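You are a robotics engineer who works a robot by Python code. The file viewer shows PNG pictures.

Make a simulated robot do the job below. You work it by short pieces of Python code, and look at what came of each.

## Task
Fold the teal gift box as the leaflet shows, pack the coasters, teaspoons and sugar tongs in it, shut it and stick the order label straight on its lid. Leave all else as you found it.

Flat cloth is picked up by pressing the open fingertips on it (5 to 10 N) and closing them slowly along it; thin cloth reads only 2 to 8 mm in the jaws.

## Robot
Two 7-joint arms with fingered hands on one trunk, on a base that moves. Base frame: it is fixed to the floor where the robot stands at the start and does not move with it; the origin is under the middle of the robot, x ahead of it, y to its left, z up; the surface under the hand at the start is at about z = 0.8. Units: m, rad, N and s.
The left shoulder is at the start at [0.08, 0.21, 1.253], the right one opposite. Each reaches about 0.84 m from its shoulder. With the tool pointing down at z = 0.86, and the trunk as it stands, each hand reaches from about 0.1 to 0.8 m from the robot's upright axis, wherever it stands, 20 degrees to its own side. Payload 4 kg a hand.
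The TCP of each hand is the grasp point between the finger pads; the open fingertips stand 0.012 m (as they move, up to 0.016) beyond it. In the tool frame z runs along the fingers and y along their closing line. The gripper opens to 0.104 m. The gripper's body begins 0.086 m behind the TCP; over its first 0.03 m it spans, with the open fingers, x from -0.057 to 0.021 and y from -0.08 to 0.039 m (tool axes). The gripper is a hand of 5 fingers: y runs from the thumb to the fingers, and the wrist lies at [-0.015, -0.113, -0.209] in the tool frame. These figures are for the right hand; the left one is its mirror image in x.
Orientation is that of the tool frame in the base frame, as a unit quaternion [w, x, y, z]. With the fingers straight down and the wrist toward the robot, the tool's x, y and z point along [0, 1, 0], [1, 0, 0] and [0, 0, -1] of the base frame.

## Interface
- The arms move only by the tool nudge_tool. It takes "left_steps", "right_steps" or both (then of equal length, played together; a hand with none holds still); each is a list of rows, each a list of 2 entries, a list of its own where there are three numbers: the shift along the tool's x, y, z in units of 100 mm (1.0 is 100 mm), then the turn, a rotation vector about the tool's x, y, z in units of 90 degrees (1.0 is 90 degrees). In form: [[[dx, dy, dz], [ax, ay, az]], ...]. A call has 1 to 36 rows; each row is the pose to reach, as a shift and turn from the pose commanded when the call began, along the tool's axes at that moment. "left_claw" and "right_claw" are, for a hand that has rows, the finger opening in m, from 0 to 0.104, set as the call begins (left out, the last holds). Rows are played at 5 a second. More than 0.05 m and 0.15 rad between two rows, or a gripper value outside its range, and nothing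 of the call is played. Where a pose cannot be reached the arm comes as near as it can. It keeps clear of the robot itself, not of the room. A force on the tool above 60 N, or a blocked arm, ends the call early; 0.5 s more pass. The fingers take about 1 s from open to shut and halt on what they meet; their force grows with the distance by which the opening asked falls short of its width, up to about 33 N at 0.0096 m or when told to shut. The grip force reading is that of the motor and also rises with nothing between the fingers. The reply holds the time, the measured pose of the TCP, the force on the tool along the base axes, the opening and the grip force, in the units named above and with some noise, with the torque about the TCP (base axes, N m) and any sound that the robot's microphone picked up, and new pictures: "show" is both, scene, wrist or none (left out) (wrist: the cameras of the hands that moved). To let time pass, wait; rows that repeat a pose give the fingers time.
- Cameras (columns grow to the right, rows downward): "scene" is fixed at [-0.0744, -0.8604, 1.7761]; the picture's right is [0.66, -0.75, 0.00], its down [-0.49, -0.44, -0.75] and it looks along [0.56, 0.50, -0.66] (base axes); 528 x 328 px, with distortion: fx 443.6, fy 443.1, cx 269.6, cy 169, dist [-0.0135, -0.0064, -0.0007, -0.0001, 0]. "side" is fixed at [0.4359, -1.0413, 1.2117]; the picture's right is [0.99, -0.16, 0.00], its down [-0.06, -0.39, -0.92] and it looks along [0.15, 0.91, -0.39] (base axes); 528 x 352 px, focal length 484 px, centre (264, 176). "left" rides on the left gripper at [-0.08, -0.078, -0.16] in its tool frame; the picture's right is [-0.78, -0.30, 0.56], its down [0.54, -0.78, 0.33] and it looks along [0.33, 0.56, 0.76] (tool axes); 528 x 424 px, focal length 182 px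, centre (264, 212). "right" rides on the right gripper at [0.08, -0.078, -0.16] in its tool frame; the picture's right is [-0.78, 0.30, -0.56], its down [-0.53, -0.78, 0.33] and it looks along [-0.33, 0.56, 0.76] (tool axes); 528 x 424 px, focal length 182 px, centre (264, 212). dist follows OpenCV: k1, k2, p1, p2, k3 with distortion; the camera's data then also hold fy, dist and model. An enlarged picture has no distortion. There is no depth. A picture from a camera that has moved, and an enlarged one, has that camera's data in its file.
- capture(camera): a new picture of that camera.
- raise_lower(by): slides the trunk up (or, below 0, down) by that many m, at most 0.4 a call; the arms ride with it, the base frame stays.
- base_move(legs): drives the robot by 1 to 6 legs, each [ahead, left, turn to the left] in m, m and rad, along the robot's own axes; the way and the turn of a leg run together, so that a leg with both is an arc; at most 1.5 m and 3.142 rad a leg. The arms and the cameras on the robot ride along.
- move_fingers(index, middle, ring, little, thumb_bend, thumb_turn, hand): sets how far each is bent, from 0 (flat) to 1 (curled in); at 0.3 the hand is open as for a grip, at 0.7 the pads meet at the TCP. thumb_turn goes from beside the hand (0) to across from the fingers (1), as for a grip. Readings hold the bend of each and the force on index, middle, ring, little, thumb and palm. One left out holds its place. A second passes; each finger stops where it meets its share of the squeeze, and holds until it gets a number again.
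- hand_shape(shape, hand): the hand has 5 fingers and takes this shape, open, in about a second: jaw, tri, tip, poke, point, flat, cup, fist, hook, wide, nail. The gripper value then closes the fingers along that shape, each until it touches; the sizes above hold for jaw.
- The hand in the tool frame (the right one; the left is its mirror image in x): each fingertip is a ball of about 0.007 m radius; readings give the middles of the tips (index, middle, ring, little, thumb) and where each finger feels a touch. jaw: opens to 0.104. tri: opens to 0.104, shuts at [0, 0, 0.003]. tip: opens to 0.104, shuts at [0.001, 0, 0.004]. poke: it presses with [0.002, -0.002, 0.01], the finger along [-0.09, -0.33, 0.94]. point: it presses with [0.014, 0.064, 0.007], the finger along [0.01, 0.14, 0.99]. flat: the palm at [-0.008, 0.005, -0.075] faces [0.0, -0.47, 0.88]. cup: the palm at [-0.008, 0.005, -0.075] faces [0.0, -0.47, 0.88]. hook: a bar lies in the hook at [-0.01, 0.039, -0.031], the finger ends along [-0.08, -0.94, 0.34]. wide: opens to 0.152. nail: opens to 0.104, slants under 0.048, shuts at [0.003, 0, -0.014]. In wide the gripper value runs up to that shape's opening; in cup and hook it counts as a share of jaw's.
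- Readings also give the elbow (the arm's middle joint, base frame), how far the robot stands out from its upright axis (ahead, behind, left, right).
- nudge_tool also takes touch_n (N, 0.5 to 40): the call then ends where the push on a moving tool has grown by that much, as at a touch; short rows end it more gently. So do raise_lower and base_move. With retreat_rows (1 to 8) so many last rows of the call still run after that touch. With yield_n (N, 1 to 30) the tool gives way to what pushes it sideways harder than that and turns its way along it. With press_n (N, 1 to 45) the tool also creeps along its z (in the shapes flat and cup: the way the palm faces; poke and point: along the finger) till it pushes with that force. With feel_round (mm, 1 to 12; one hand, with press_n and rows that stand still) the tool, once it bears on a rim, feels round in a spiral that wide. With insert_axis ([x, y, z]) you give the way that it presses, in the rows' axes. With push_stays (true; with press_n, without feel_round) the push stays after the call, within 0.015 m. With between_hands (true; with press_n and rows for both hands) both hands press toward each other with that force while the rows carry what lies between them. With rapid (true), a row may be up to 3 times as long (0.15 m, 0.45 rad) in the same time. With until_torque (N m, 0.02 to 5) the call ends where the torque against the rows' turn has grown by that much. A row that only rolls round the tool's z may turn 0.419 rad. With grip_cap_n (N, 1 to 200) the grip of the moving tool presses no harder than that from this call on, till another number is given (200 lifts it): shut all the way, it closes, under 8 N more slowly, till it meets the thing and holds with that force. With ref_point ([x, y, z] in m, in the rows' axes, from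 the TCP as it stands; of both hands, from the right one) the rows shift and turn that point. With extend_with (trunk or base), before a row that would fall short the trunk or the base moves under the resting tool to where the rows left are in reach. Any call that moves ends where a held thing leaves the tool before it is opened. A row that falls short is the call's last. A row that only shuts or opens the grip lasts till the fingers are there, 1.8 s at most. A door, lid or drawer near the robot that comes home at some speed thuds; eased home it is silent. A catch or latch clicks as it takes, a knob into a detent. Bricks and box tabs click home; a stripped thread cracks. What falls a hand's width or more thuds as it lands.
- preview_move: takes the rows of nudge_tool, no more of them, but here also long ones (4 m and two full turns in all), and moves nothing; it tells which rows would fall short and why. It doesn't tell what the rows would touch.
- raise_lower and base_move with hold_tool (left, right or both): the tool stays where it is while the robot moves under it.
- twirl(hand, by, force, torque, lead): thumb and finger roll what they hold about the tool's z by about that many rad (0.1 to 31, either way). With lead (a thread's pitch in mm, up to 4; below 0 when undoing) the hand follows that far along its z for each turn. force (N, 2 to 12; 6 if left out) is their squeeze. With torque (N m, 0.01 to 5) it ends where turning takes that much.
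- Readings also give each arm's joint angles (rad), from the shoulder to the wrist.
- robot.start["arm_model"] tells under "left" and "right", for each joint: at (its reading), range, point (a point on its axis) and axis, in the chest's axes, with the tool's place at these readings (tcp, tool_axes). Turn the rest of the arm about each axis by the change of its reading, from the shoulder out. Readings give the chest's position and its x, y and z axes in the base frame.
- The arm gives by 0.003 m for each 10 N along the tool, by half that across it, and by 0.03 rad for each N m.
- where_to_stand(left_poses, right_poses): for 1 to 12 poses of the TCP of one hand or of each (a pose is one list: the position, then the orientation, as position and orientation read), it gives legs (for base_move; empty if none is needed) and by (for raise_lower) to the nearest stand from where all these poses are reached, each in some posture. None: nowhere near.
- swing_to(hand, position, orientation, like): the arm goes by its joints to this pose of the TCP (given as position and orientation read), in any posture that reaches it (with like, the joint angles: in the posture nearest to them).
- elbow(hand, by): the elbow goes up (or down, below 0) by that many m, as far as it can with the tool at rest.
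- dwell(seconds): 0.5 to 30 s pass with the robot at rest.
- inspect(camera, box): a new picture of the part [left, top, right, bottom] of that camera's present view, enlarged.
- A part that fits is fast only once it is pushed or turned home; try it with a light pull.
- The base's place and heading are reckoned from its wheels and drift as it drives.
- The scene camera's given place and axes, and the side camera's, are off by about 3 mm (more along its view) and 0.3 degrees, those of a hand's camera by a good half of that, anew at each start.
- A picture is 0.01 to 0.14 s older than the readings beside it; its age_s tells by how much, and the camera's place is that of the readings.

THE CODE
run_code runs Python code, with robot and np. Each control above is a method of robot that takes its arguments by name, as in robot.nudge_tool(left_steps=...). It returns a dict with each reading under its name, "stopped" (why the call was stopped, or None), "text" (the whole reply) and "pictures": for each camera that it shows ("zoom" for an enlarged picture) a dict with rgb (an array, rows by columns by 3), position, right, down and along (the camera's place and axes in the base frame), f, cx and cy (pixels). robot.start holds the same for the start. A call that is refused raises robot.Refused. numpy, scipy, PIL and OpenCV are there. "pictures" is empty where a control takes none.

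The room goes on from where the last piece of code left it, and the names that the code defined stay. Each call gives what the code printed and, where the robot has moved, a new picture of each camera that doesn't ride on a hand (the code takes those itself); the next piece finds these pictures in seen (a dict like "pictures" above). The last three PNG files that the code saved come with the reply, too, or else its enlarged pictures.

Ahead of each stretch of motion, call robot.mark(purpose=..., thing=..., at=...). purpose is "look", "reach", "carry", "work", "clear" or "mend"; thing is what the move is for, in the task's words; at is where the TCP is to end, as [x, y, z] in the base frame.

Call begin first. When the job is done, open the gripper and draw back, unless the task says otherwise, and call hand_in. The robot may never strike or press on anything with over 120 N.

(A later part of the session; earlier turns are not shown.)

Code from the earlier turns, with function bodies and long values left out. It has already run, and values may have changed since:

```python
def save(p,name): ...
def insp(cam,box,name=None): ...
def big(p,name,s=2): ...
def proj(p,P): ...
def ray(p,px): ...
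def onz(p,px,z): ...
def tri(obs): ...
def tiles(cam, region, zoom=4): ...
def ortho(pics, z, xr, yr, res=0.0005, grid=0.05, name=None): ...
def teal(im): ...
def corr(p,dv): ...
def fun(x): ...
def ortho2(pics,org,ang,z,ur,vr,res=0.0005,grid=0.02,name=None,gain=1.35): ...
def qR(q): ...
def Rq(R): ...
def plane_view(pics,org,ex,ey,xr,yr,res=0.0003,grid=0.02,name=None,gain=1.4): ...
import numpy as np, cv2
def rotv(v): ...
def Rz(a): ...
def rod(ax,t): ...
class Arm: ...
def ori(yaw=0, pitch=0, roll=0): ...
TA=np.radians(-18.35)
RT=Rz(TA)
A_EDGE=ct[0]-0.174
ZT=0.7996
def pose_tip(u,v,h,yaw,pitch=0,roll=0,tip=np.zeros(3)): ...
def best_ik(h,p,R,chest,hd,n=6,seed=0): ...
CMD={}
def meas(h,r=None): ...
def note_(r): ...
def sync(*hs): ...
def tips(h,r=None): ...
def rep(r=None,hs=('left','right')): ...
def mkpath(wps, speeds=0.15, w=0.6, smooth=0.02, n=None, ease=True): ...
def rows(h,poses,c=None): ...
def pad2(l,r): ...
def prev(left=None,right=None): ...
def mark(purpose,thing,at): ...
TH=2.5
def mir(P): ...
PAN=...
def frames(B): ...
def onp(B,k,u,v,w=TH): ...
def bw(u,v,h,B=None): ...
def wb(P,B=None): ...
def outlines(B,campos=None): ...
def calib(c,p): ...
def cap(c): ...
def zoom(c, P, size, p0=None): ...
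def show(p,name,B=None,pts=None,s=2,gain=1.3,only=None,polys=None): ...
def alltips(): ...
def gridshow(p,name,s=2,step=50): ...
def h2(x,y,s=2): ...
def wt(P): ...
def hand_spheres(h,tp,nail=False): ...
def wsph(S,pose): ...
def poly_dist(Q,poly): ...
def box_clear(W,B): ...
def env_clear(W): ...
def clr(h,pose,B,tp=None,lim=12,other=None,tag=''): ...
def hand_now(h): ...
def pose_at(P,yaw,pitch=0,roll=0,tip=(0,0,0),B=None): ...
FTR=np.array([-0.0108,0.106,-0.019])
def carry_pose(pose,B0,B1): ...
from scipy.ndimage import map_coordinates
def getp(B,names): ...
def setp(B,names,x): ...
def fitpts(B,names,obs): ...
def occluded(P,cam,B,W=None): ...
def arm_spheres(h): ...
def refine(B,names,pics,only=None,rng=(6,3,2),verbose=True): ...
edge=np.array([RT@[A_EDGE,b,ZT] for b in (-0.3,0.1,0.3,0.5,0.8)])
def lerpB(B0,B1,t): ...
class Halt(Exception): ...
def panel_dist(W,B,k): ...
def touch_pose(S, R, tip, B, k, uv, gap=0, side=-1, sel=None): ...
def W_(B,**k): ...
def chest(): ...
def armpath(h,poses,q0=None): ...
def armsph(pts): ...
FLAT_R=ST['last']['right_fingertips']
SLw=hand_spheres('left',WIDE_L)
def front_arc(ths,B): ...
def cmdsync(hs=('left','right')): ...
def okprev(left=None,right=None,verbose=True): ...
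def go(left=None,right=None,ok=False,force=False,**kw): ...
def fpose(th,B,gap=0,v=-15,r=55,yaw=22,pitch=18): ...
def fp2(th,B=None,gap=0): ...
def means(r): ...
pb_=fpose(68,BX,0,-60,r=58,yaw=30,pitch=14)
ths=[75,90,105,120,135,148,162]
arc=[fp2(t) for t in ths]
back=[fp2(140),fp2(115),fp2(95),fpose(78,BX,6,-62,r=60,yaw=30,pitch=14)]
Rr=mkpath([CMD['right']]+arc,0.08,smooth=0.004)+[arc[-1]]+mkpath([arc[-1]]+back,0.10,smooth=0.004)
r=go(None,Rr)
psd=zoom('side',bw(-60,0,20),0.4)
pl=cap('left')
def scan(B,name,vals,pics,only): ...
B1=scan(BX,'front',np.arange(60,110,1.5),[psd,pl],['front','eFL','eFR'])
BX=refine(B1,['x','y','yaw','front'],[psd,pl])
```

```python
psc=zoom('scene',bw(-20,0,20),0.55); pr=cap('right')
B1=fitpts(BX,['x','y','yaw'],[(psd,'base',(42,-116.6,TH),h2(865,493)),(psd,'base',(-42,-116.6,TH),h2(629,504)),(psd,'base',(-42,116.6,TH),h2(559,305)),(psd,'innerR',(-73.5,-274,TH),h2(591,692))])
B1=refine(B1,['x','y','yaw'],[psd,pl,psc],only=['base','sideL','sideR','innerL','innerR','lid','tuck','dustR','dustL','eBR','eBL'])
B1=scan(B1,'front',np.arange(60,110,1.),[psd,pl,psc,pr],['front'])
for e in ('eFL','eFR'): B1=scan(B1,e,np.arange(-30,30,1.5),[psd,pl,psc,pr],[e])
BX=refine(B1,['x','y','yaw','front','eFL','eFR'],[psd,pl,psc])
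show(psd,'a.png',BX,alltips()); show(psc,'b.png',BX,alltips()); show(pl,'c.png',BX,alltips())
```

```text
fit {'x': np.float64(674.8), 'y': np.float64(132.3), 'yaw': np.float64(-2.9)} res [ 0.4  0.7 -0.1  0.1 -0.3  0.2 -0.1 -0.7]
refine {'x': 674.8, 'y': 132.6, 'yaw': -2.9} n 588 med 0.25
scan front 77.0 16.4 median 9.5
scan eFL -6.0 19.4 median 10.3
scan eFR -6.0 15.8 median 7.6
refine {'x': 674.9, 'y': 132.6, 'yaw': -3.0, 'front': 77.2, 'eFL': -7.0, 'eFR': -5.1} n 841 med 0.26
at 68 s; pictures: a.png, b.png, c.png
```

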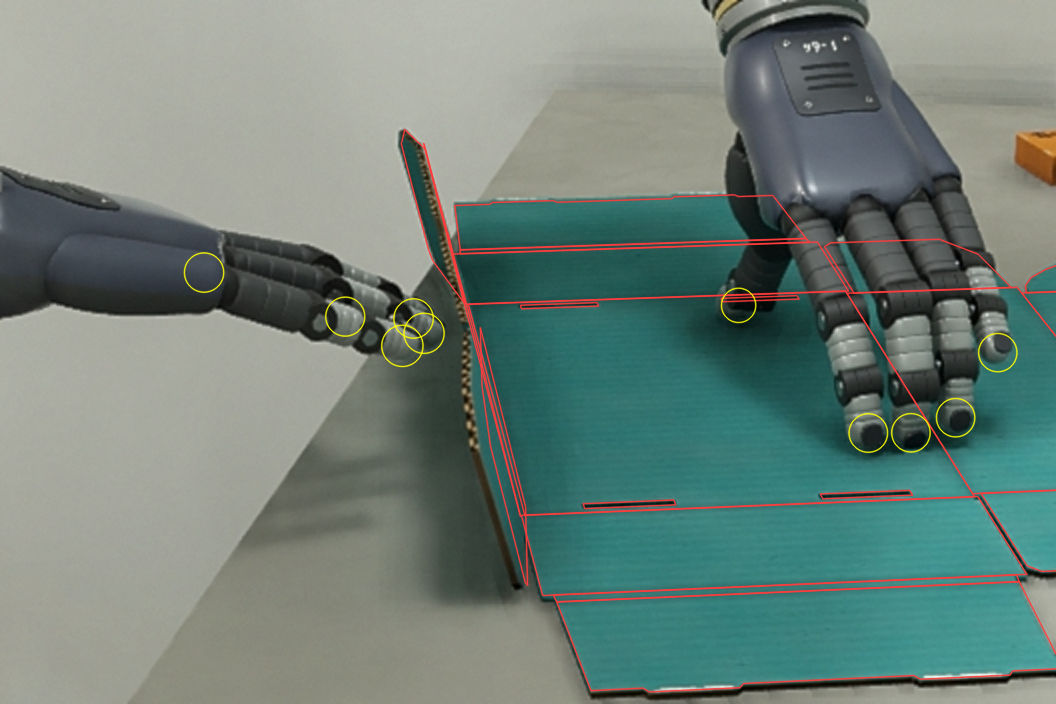

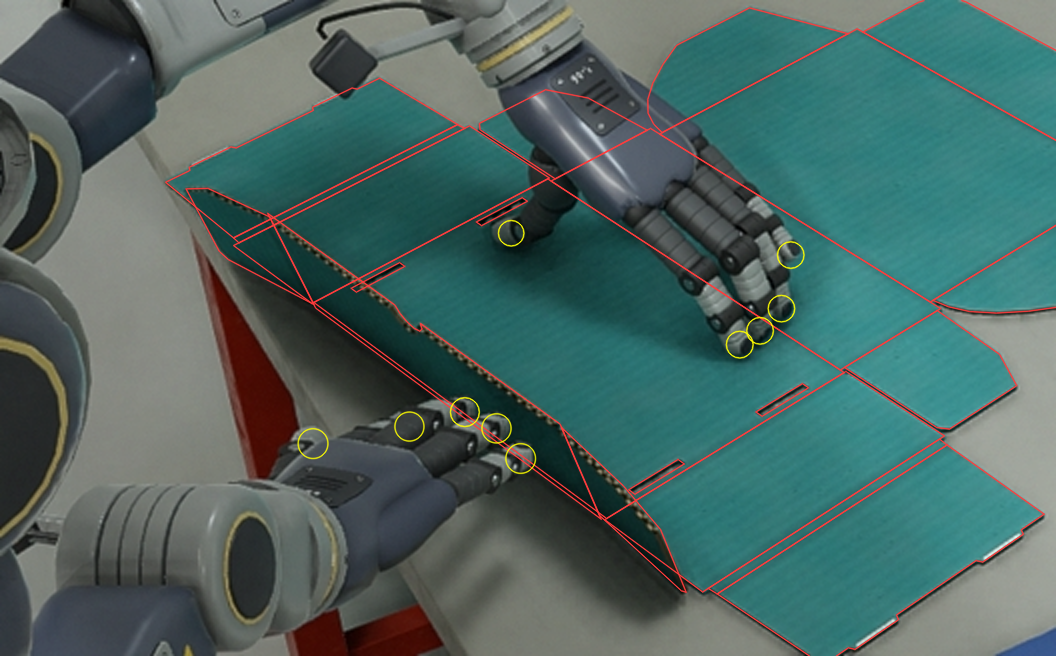

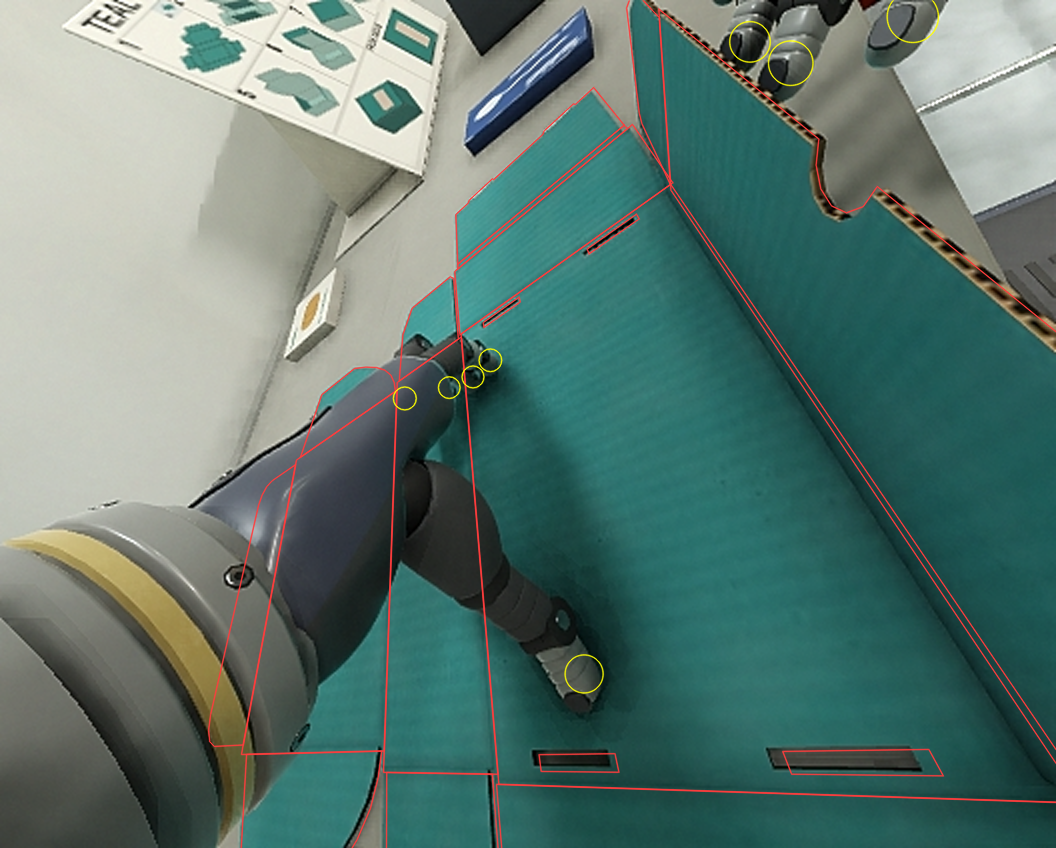

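```python
BF={'org':RT@np.array([A_EDGE+0.046,0.338,ZT]),'yaw':np.degrees(TA),'front':BX['front'],'eFL':BX['eFL'],'eFR':BX['eFR']}
def pinch_front(B,up=0,v=35,r=42):
    P=onp(B,'front',-79.3-r-up,v,TH/2); R=ori(B['yaw'],90-B['front']+B.get('tilt',0)); return (P-R@np.array([0,0,0.003]),R)
p,R=CMD['left']
pre=pinch_front(BX,55)
l1=(p+[0,0,0.04],R); l2=pose_at((0,25,85),-45,6)
Lp=mkpath([CMD['left'],l1,l2],[0.08,0.14],smooth=0.012)
stage=pose_at((122,-240,75),82,15,0,FTR,B=BF)
w0=pose_at((-125,-110,75),36,12,0,FTR); w1=pose_at((-110,-235,105),55,10,0,FTR)
Rall=mkpath([CMD['right'],w0,w1,stage],0.16,smooth=0.02)
n1=len(Lp); print(n1,len(Rall))
L2=mkpath([l2,pre,pinch_front(BX)],[0.12,0.06],smooth=0.008)
print(len(L2))
La,Ra=pad2(Lp+L2,Rall)
for i in range(len(La)):
    clr('right',Ra[i],BX,tp=FLAT_R,lim=14,other=wsph(SLw,La[i]),tag='R%d'%i)
print(okprev(La,Ra)); print(okprev(La+mkpath([La[-1],pinch_front(BF)],0.1),Ra))
```

```text
11 13
14
R0 front:ring 11
R1 front:ring 12
R2 
R3 
R4 
R5 
R6 
R7 
R8 
R9 
R10 
R11 
R12 
R13 
R14 
R15 
R16 
R17 
R18 
R19 
R20 
R21 
R22 
R23 
R24 
True
True
at 68 s; pictures: scene, side
```

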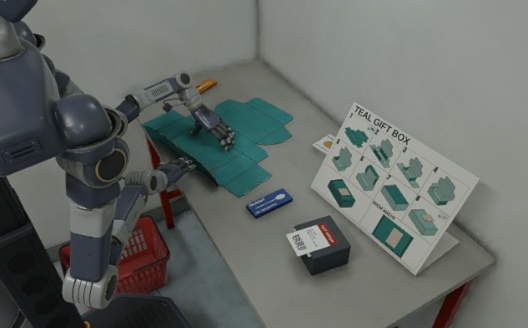

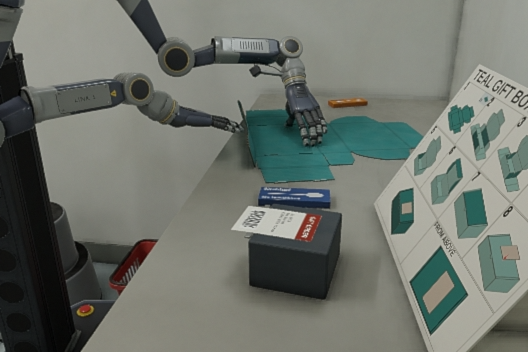

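```python
def jaw(h,w):
    y=w/2+0.007; sx=1 if h=='right' else -1
    return np.array([[0.006*sx,y,0.004],[-0.011*sx,y,0.004],[-0.027*sx,y,0],[-0.043*sx,y+0.002,-0.013],[0,-y,0.003]])
Lp=mkpath([CMD['left'],l1,l2],[0.08,0.14],smooth=0.012,n=13)
for i in range(0,13,2): clr('left',Lp[i],BX,lim=10,tag='L%d'%i)
for i in range(len(L2)): clr('left',L2[i],BX,tp=jaw('left',max(0.045,0.15-0.02*i)),lim=10,tag='L2 %d'%i)
mark('reach','teal gift box',pinch_front(BX)[0])
r=go(Lp,Rall)
L2=mkpath([l2,pinch_front(BX,60),pinch_front(BX,35)],[0.12,0.06],smooth=0.008)
r=go(L2,left_claw=0.045)
print(r['left_fingertips'])
pl=cap('left'); pr=cap('right')
BX=refine(BX,['x','y','yaw','front'],[pl,pr])
show(pl,'a.png',BX,alltips()); show(pr,'b.png',BX,alltips())
```

```text
L0 base:index -7 table:middle -7 back:ring -4
L2 base:middle 7 table:middle 10
L4 
L6 
L8 
L10 
L12 
L2 0 
L2 1 
L2 2 front:thumb 7
L2 3 front:thumb 2
L2 4 front:thumb 3
L2 5 front:thumb 8
L2 6 
L2 7 
L2 8 
L2 9 
L2 10 
L2 11 
L2 12 
L2 13 
left rows 13 err mm [-1.7  0.4  0.3] deg [0.2 0.2 0.1]
right rows 13 err mm [ 1.2  0.6 -0.4] deg [-0.1  0.1 -0.1]
t 70.6 stopped None
  left p [0.6745 0.158  0.8849] F [-0.5, -0.1, 0.5] w 0.1514 ff [0.0, 0.1, 0.1, 0.0, 0.0, 0.0] q [ 0.2   0.31  0.12  1.61  0.57 -1.47 -0.91]
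  right p [ 0.5765 -0.1871  0.8284] F [0.1, -0.2, -0.4] w 0.0001 ff [0.0, 0.0, 0.0, 0.0, 0.0, 0.0] q [-0.13  0.35  0.53  1.33  0.74 -1.68 -1.58]
  > left joints allow a turn about the tool's z of: [2.793, -4.014]
  > right joints allow a turn about the tool's z of: [4.712, -2.094]
left rows 11 err mm [0.7 0.4 1.1] deg [ 0.   0.1 -0. ]
t 73.3 stopped None
  left p [0.5806 0.173  0.88  ] F [0.4, -0.2, -0.4] w 0.0421 ff [0.0, 0.0, 0.1, 0.0, 0.0, 0.0] q [ 0.08 -0.31 -0.06  2.1  -0.11 -0.93  0.11]
  > left joints allow a turn about the tool's z of: [1.745, -1.571]
[[-0.0066, 0.029, 0.004], [0.0112, 0.0288, 0.0044], [0.0271, 0.0305, 0.0], [0.0434, 0.0317, -0.0121], [0.0003, -0.0304, 0.0025]]
refine {'x': 675.3, 'y': 133.2, 'yaw': -3.3, 'front': 76.5} n 800 med 0.25
at 73 s; pictures: scene, side, a.png, b.png
```

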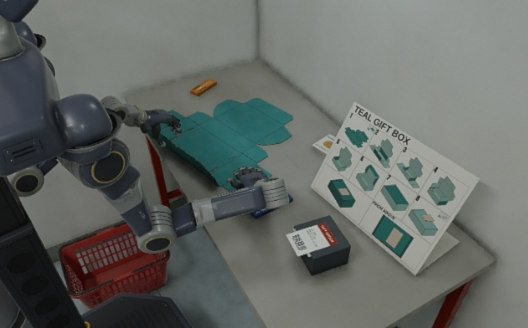

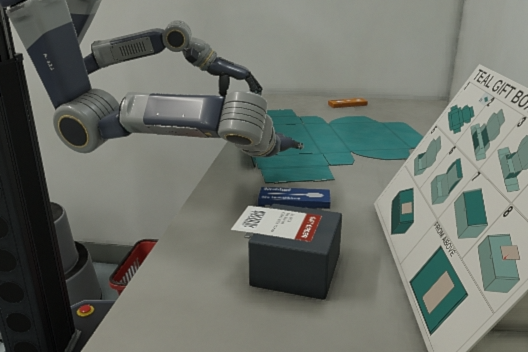

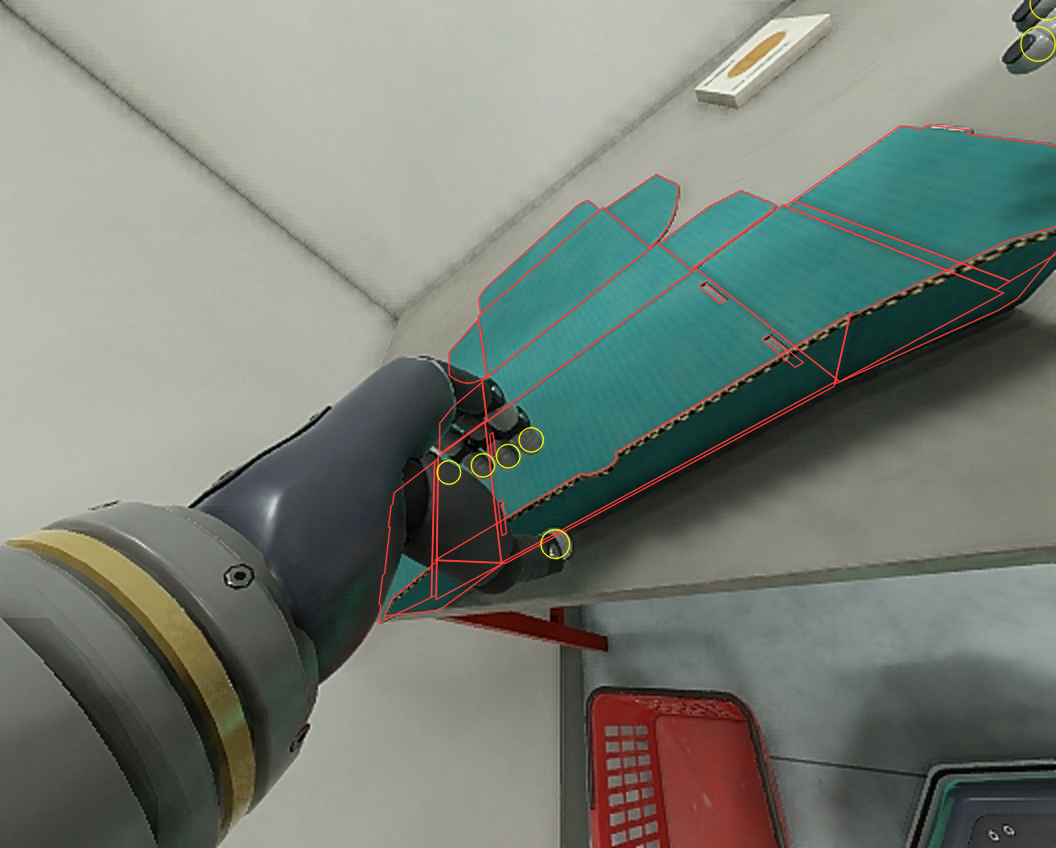

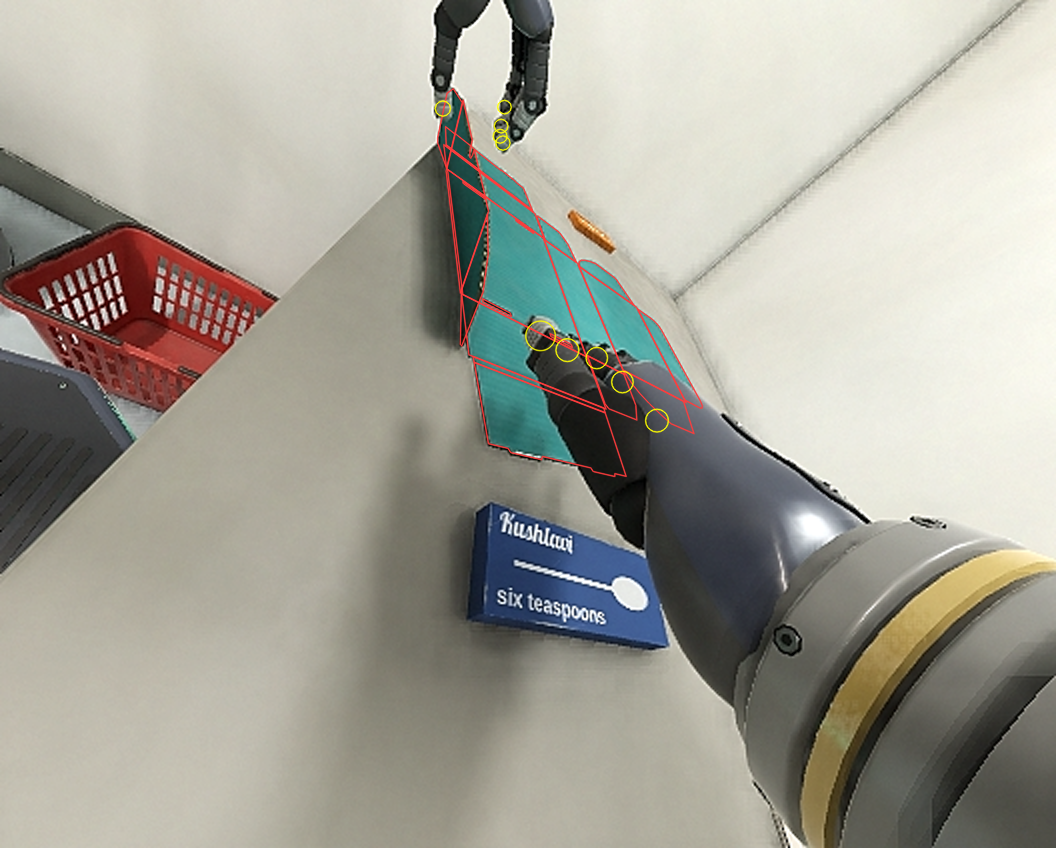

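```python
pp=pinch_front(BX)
r=go(mkpath([CMD['left'],pp],0.07,smooth=0.004),quiet=True)
r=go([pp]*2,left_claw=0.0,grip_cap_n=15)
means(r); print(r['left_fingertips'],r['left_grip_force'])
pl=cap('left'); pr=cap('right')
BX=refine(BX,['x','y','yaw','front'],[pl,pr])
show(pl,'a.png',BX,alltips()); show(zoom('right',pp[0],0.25),'b.png',BX,alltips())
```

```text
left rows 2 err mm [-0.3 -0.   1.9] deg [0.2 0.2 0.2]
t 76.9 stopped None
  left p [0.5873 0.1732 0.8465] F [0.2, -0.9, 0.2] w 0.0 ff [7.9, 3.7, 2.9, 0.1, 14.6, 0.0] q [ 0.08 -0.32 -0.05  1.99 -0.11 -0.79  0.12]
  > left joints allow a turn about the tool's z of: [2.094, -1.745]
['left_mean force: [0.06, -0.08, 0.01]', 'left_touch: [[-0.006, 0.0017, 0.0041], [0.0099, 0.0006, 0.0039], [0.027, -0.0007, -0.0001], -, [0.0004, -0.0015, 0.003]]', 'right_mean force: [0.05, -0.06, -0.1]']
[[-0.0056, 0.0069, 0.0039], [0.0102, 0.0051, 0.003], [0.0271, 0.0042, 0.0], [0.0417, 0.0027, -0.0131], [-0.0003, -0.0068, 0.0031]] 15.3
refine {'x': 683.4, 'y': 139.4, 'yaw': 1.6, 'front': 72.9} n 703 med 0.24
at 77 s; pictures: scene, side, a.png, b.png
```

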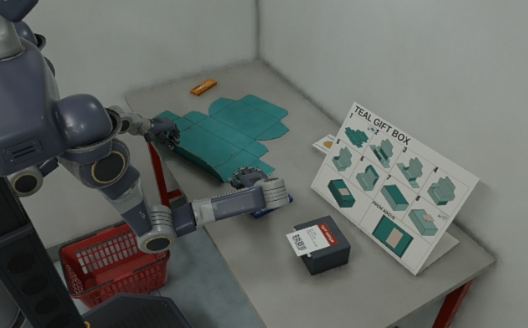

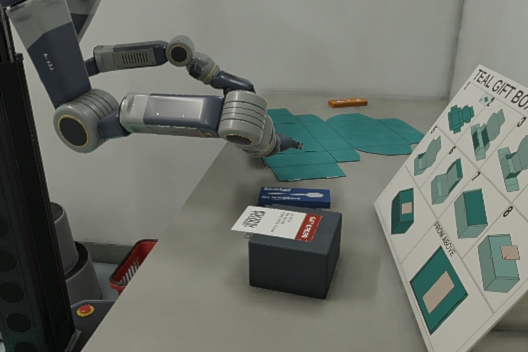

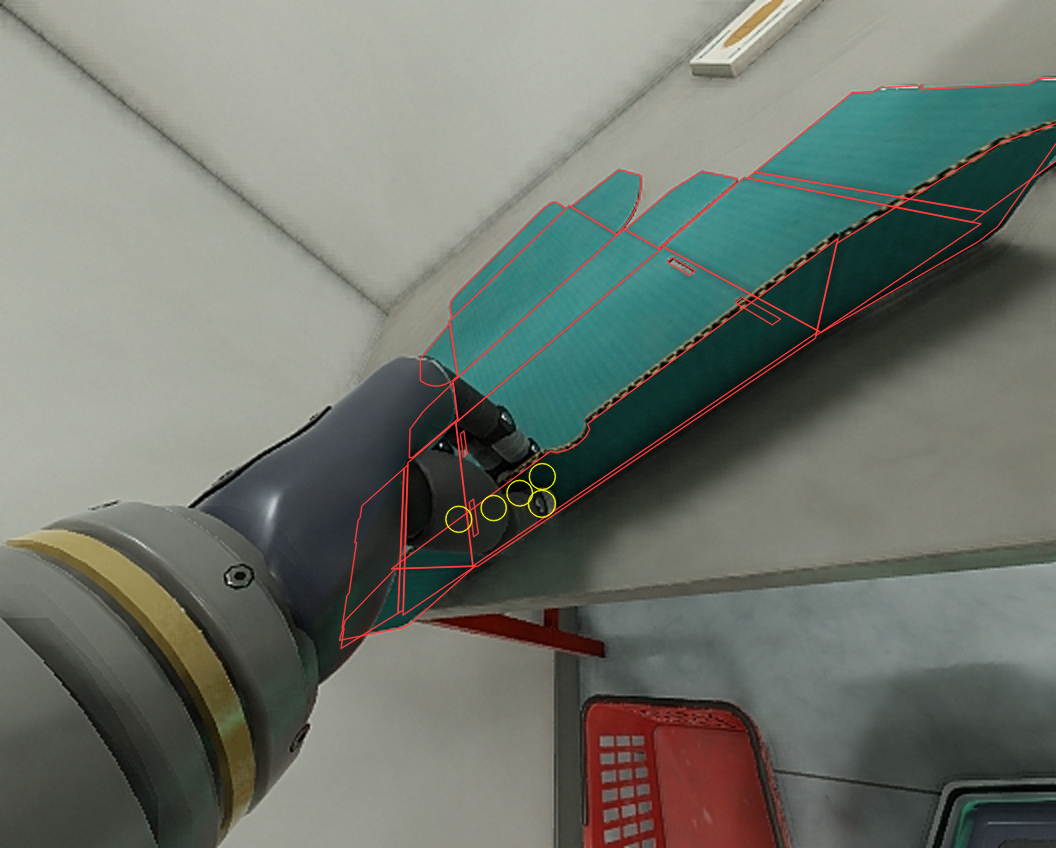

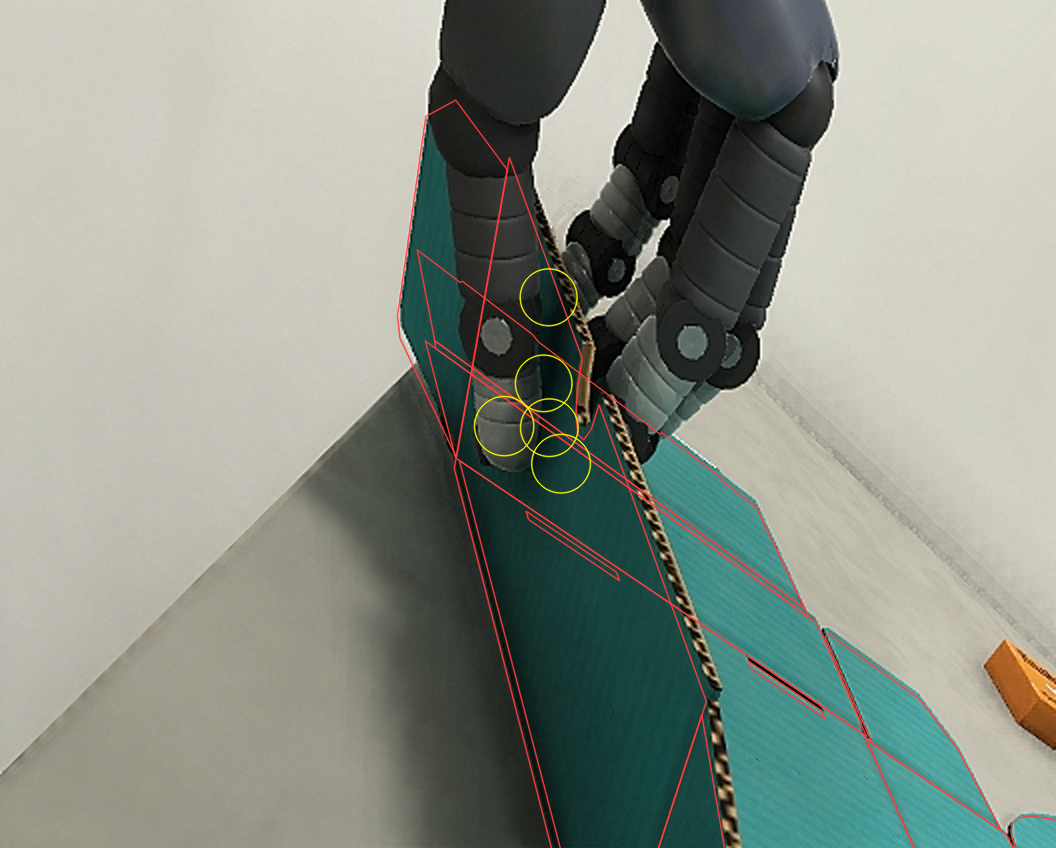

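```python
BF.update(front=BX['front'])
wps=[CMD['left']]+[carry_pose(CMD['left'],BX,lerpB(BX,BF,t)) for t in (0.25,0.5,0.75,1)]
wps=[wps[0]]+[(p+[0,0,-0.0015],R) for p,R in wps[1:]]
for t in (0,0.25,0.5,0.75,1):
    Bt=lerpB(BX,BF,t); clr('right',meas('right'),Bt,lim=30,tag=str(t))
    O_=np.vstack(list(outlines(Bt).values()))@RT; W=np.c_[O_@RT.T,np.zeros(len(O_)),np.zeros(len(O_))]; e=env_clear(W); print({k:round(v[0]) for k,v in e.items() if k!='table'})
Lp=mkpath(wps,0.06,w=0.25,smooth=0.008); print(len(Lp))
mark('carry','teal gift box',Lp[-1][0])
r=go(Lp); means(r)
pl=cap('left'); pr=cap('right'); psd=zoom('side',bw(50,0,0,BF),0.6); psc=zoom('scene',bw(50,0,0,BF),0.7)
show(pl,'a.png',BF,alltips(),polys=[edge]); show(pr,'b.png',BF,alltips(),polys=[edge])
```

```text
0 
{'holder': 248, 'spoons': 70, 'wall': 180, 'leaflet': 135, 'tongs': 53}
0.25 
{'holder': 245, 'spoons': 68, 'wall': 181, 'leaflet': 142, 'tongs': 73}
0.5 
{'holder': 248, 'spoons': 72, 'wall': 185, 'leaflet': 163, 'tongs': 96}
0.75 
{'holder': 250, 'spoons': 73, 'wall': 189, 'leaflet': 195, 'tongs': 120}
1 
{'holder': 247, 'spoons': 70, 'wall': 195, 'leaflet': 183, 'tongs': 128}
11
left rows 11 err mm [-0.  -0.4  1.4] deg [-0.  -0.1  0.4]
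t 80.2 stopped None
  left p [0.5095 0.2252 0.8445] F [0.6, 0.6, 2.4] w 0.0 ff [12.2, 2.8, 0.2, 0.0, 14.1, 0.1] q [-0.21 -0.64  0.51  2.07  0.83 -0.74 -0.72]
  > left joints allow a turn about the tool's z of: [2.443, -0.524]
['left_touch: [[-0.0069, 0.0033, 0.0049], [0.0086, 0.0001, 0.0041], -, -, [0.0003, -0.0004, 0.0021]]']
at 80 s; pictures: scene, side, a.png, b.png
```

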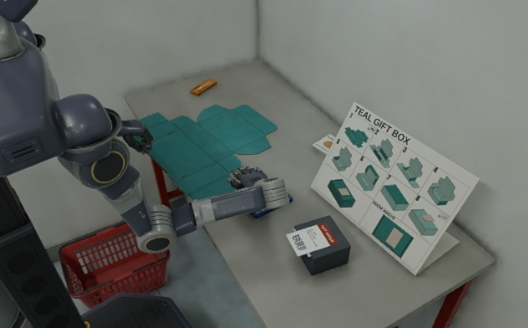

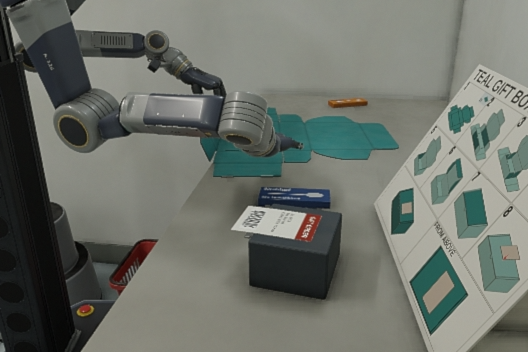

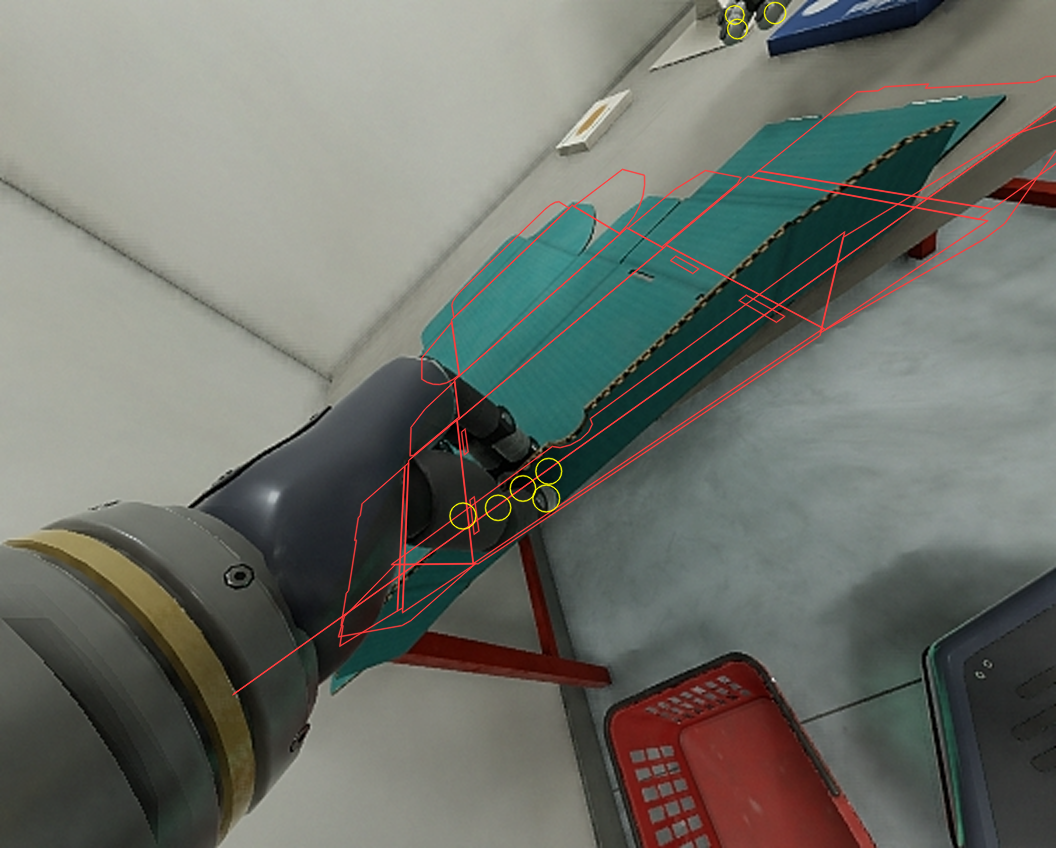

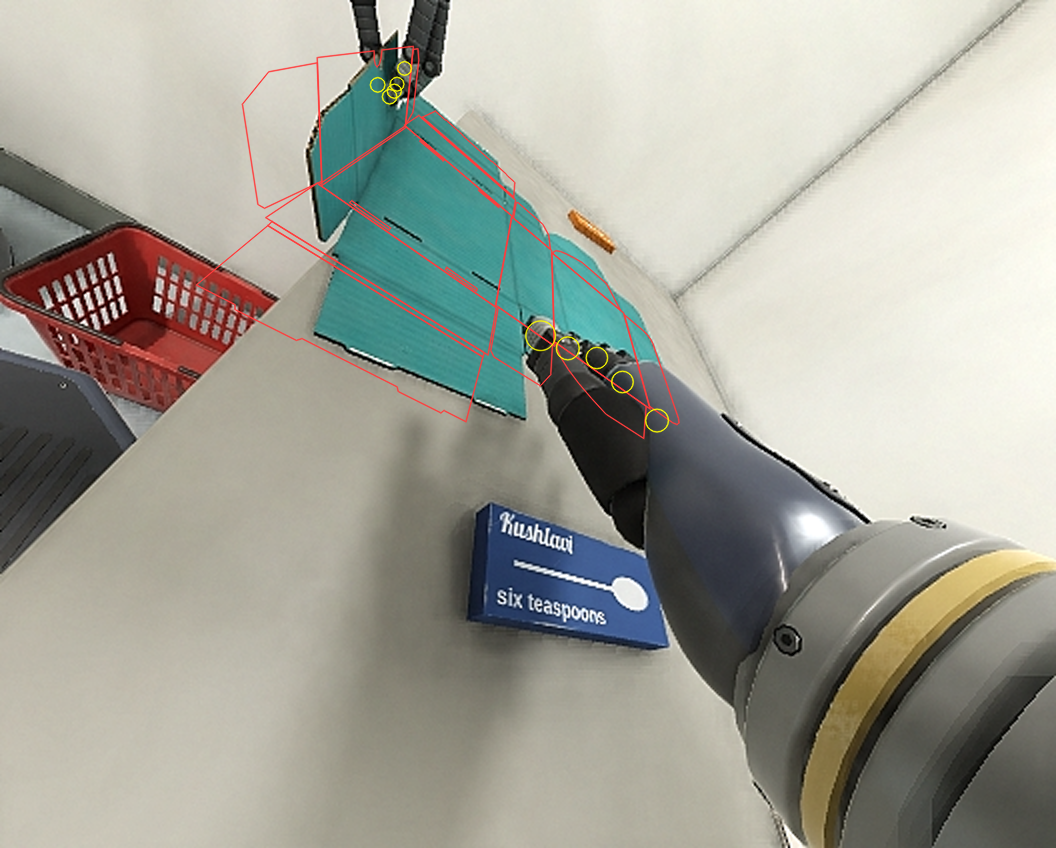

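```python
B1=fitpts(BF,['x','y','yaw'],[(pr,'innerR',(-73.5,-274,TH),h2(314,333)),(pr,'innerR',(73.5,-274,TH),h2(526,416)),(pl,'innerR',(-73.5,-274,TH),h2(1004,96)),(pl,'innerR',(73.5,-274,TH),h2(766,124)),(pl,'base',(42,-116.6,TH),h2(641,275))])
B1=refine(B1,['x','y','yaw'],[pl,pr,psd,psc],only=['base','sideL','sideR','innerL','innerR','lid','tuck','dustR','dustL','eBR','eBL'])
B1=scan(B1,'front',np.arange(60,100,1.),[pl,psc,pr],['front','eFR'])
BX=refine(B1,['x','y','yaw','front','eFR'],[pl,pr,psc])
print(wt(BX['org'])-[A_EDGE,0,0]); print(np.round(wb(edge)))
show(pl,'a.png',BX,alltips(),polys=[edge]); show(psc,'b.png',BX,alltips(),polys=[edge])
```

```text
fit {'x': np.float64(601.0), 'y': np.float64(174.7), 'yaw': np.float64(-9.6)} res [ 0.8 -0.5  0.4  1.6  1.   0.5 -0.2  1.1 -0.   0.5]
refine {'x': 598.4, 'y': 174.6, 'yaw': -9.3} n 1107 med 0.27
scan front 71.0 19.4 median 12.9
refine {'x': 599.1, 'y': 174.9, 'yaw': -9.4, 'front': 70.4, 'eFR': -7.4} n 1204 med 0.34
[0.0521619  0.35460792 0.7996    ]
[[-153. -639.    0.]
 [ -91. -243.    0.]
 [ -60.  -46.    0.]
 [ -29.  152.    0.]
 [  17.  448.    0.]]
at 80 s; pictures: a.png, b.png
```

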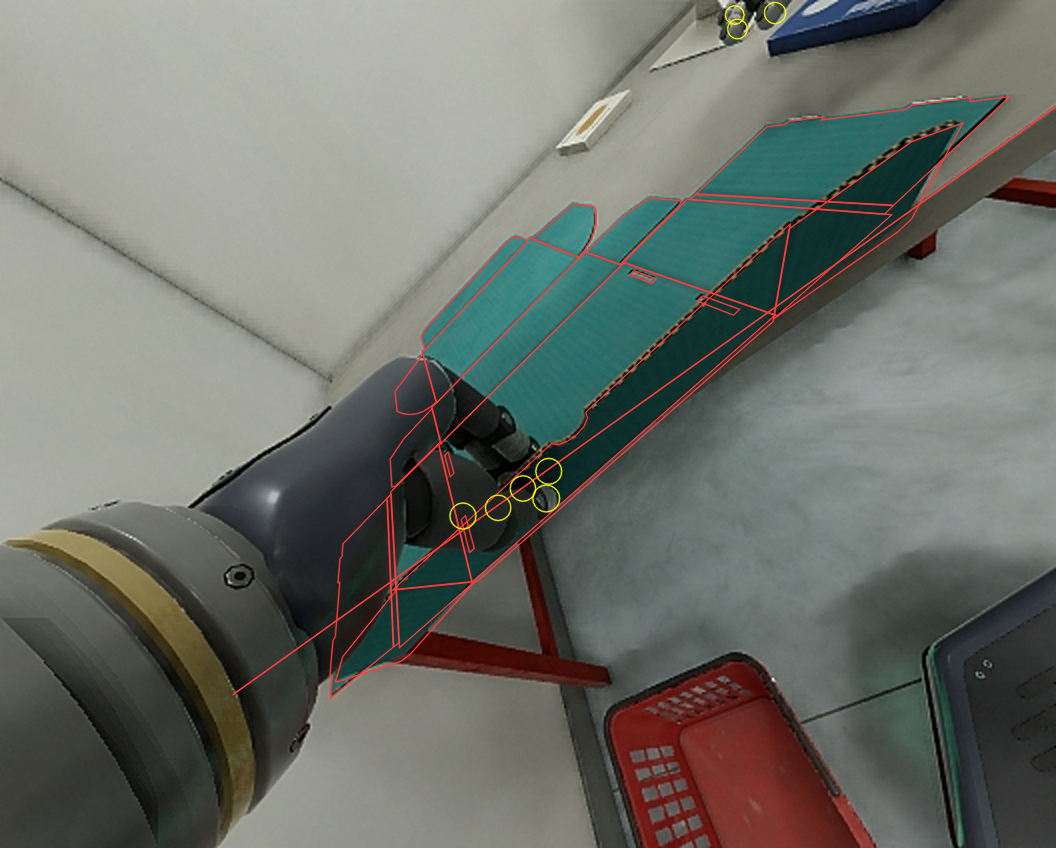

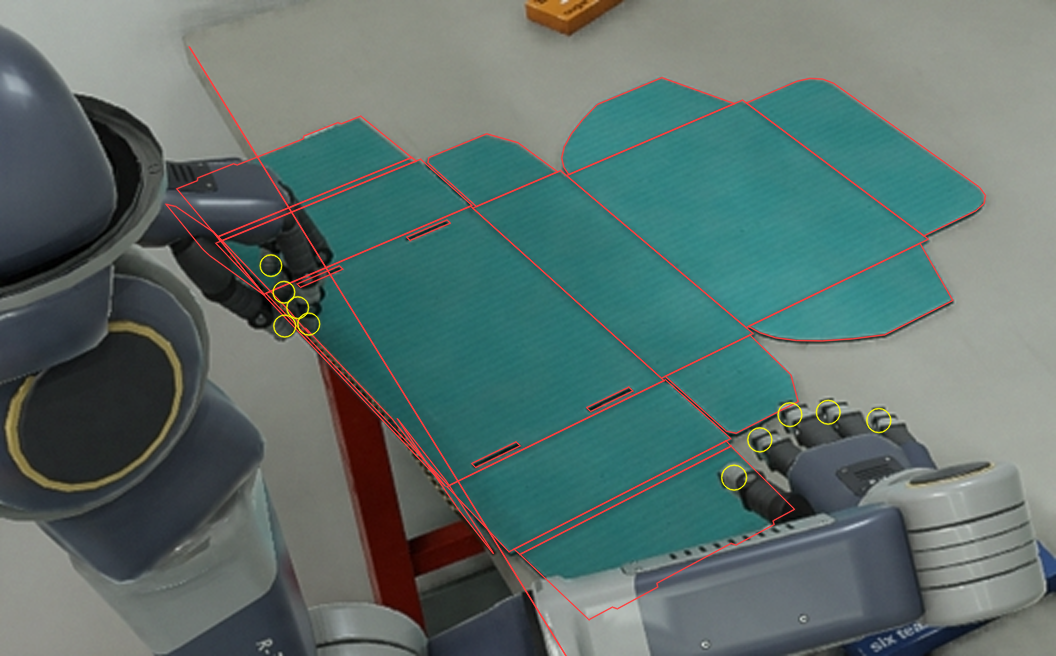

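```python
p,R=CMD['left']
B2=dict(BX); B2['yaw']=np.degrees(TA); B2['org']=RT@np.array([A_EDGE+0.046,0.352,ZT])
p1,R1=carry_pose((p,R),BX,B2); print(np.round((p1-p)@RT*1000,1))
wps=[(p,R),(p+[0,0,0.002],R),(p1+[0,0,0.002],Rz(np.radians(-1))@R1)]
Lp=mkpath(wps,[0.01,0.02],w=0.15,smooth=0.002); print(len(Lp))
r=go(Lp,grip_cap_n=200); means(r)
pl=cap('left'); pr=cap('right'); psd=zoom('side',bw(50,0,0,BF),0.6); psc=zoom('scene',bw(50,0,0,BF),0.7)
FLATP=['base','sideL','sideR','innerL','innerR','lid','tuck','dustR','dustL','eBR','eBL']
show(pl,'a.png',B2,alltips(),polys=[edge]); show(pr,'b.png',B2,alltips(),polys=[edge])
```

```text
[-1.8 12.8  0. ]
10
left rows 10 err mm [ 0.1 -1.2  0.4] deg [-0.2  0.2  0. ]
t 82.5 stopped None
  left p [0.5119 0.2372 0.8455] F [-0.1, 0.8, 1.3] w 0.0 ff [23.2, 6.8, 1.7, 0.0, 31.5, 0.1] q [-0.36 -0.6   0.74  2.    1.07 -0.92 -0.95]
  > left joints allow a turn about the tool's z of: [2.269, -0.873]
['left_touch: [[-0.0063, 0.0047, 0.0046], [0.0093, 0.0002, 0.0032], [0.026, -0.0059, -0.0017], -, [-0.0007, 0.0005, 0.0015]]']
at 83 s; pictures: scene, side, a.png, b.png
```

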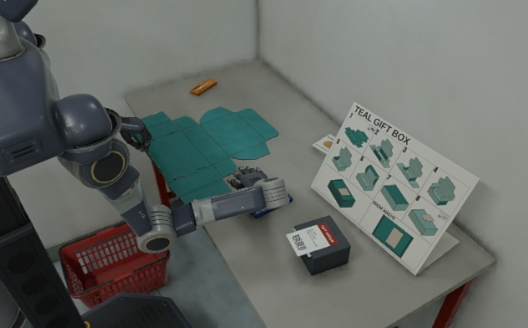

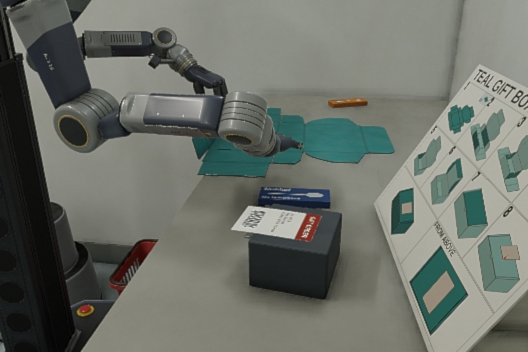

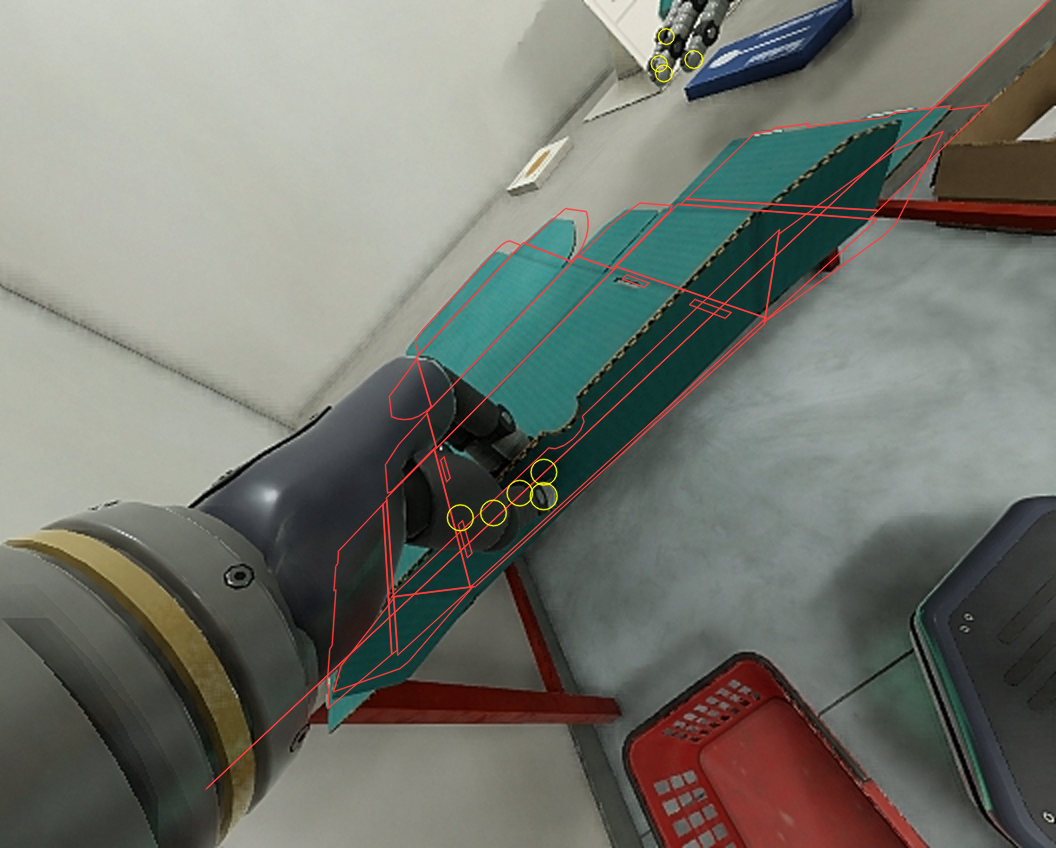

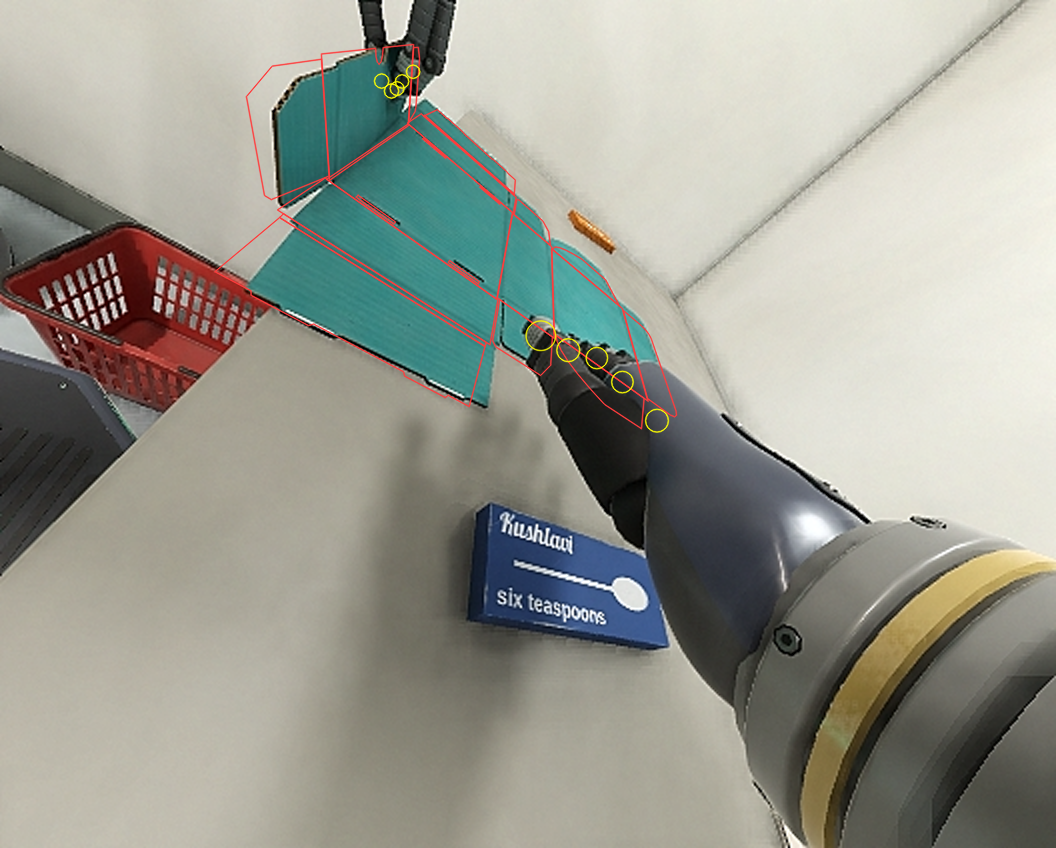

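```python
B1=fitpts(B2,['x','y','yaw'],[(pr,'innerR',(-73.5,-274,TH),h2(249,290)),(pr,'innerR',(73.5,-274,TH),h2(488,405)),(pl,'innerR',(-73.5,-274,TH),h2(948,109)),(pl,'base',(42,-116.6,TH),h2(627,284))])
B1=refine(B1,['x','y','yaw'],[pl,pr,psd,psc],only=FLATP)
B1=scan(B1,'front',np.arange(60,100,1.),[pl,psc,pr],['front','eFR'])
BX=refine(B1,['x','y','yaw','front','eFR'],[pl,pr,psc])
print(wt(BX['org'])-[A_EDGE,0,0]); print(np.round(wb(edge)))
show(pr,'a.png',BX,alltips(),polys=[edge]); show(psd,'b.png',BX,alltips(),polys=[edge])
```

```text
fit {'x': np.float64(590.9), 'y': np.float64(179.3), 'yaw': np.float64(-14.5)} res [ 0.2 -0.1  0.6  0.6  0.8 -0.  -1.1  0.8]
refine {'x': 590.1, 'y': 178.0, 'yaw': -14.7} n 1140 med 0.27
scan front 78.0 19.6 median 12.9
refine {'x': 590.5, 'y': 178.1, 'yaw': -14.8, 'front': 75.7, 'eFR': -5.6} n 1268 med 0.3
[0.0430123  0.35497728 0.7996    ]
[[ -83. -651.    0.]
 [ -59. -252.    0.]
 [ -46.  -52.    0.]
 [ -34.  147.    0.]
 [ -16.  447.    0.]]
at 83 s; pictures: a.png, b.png
```

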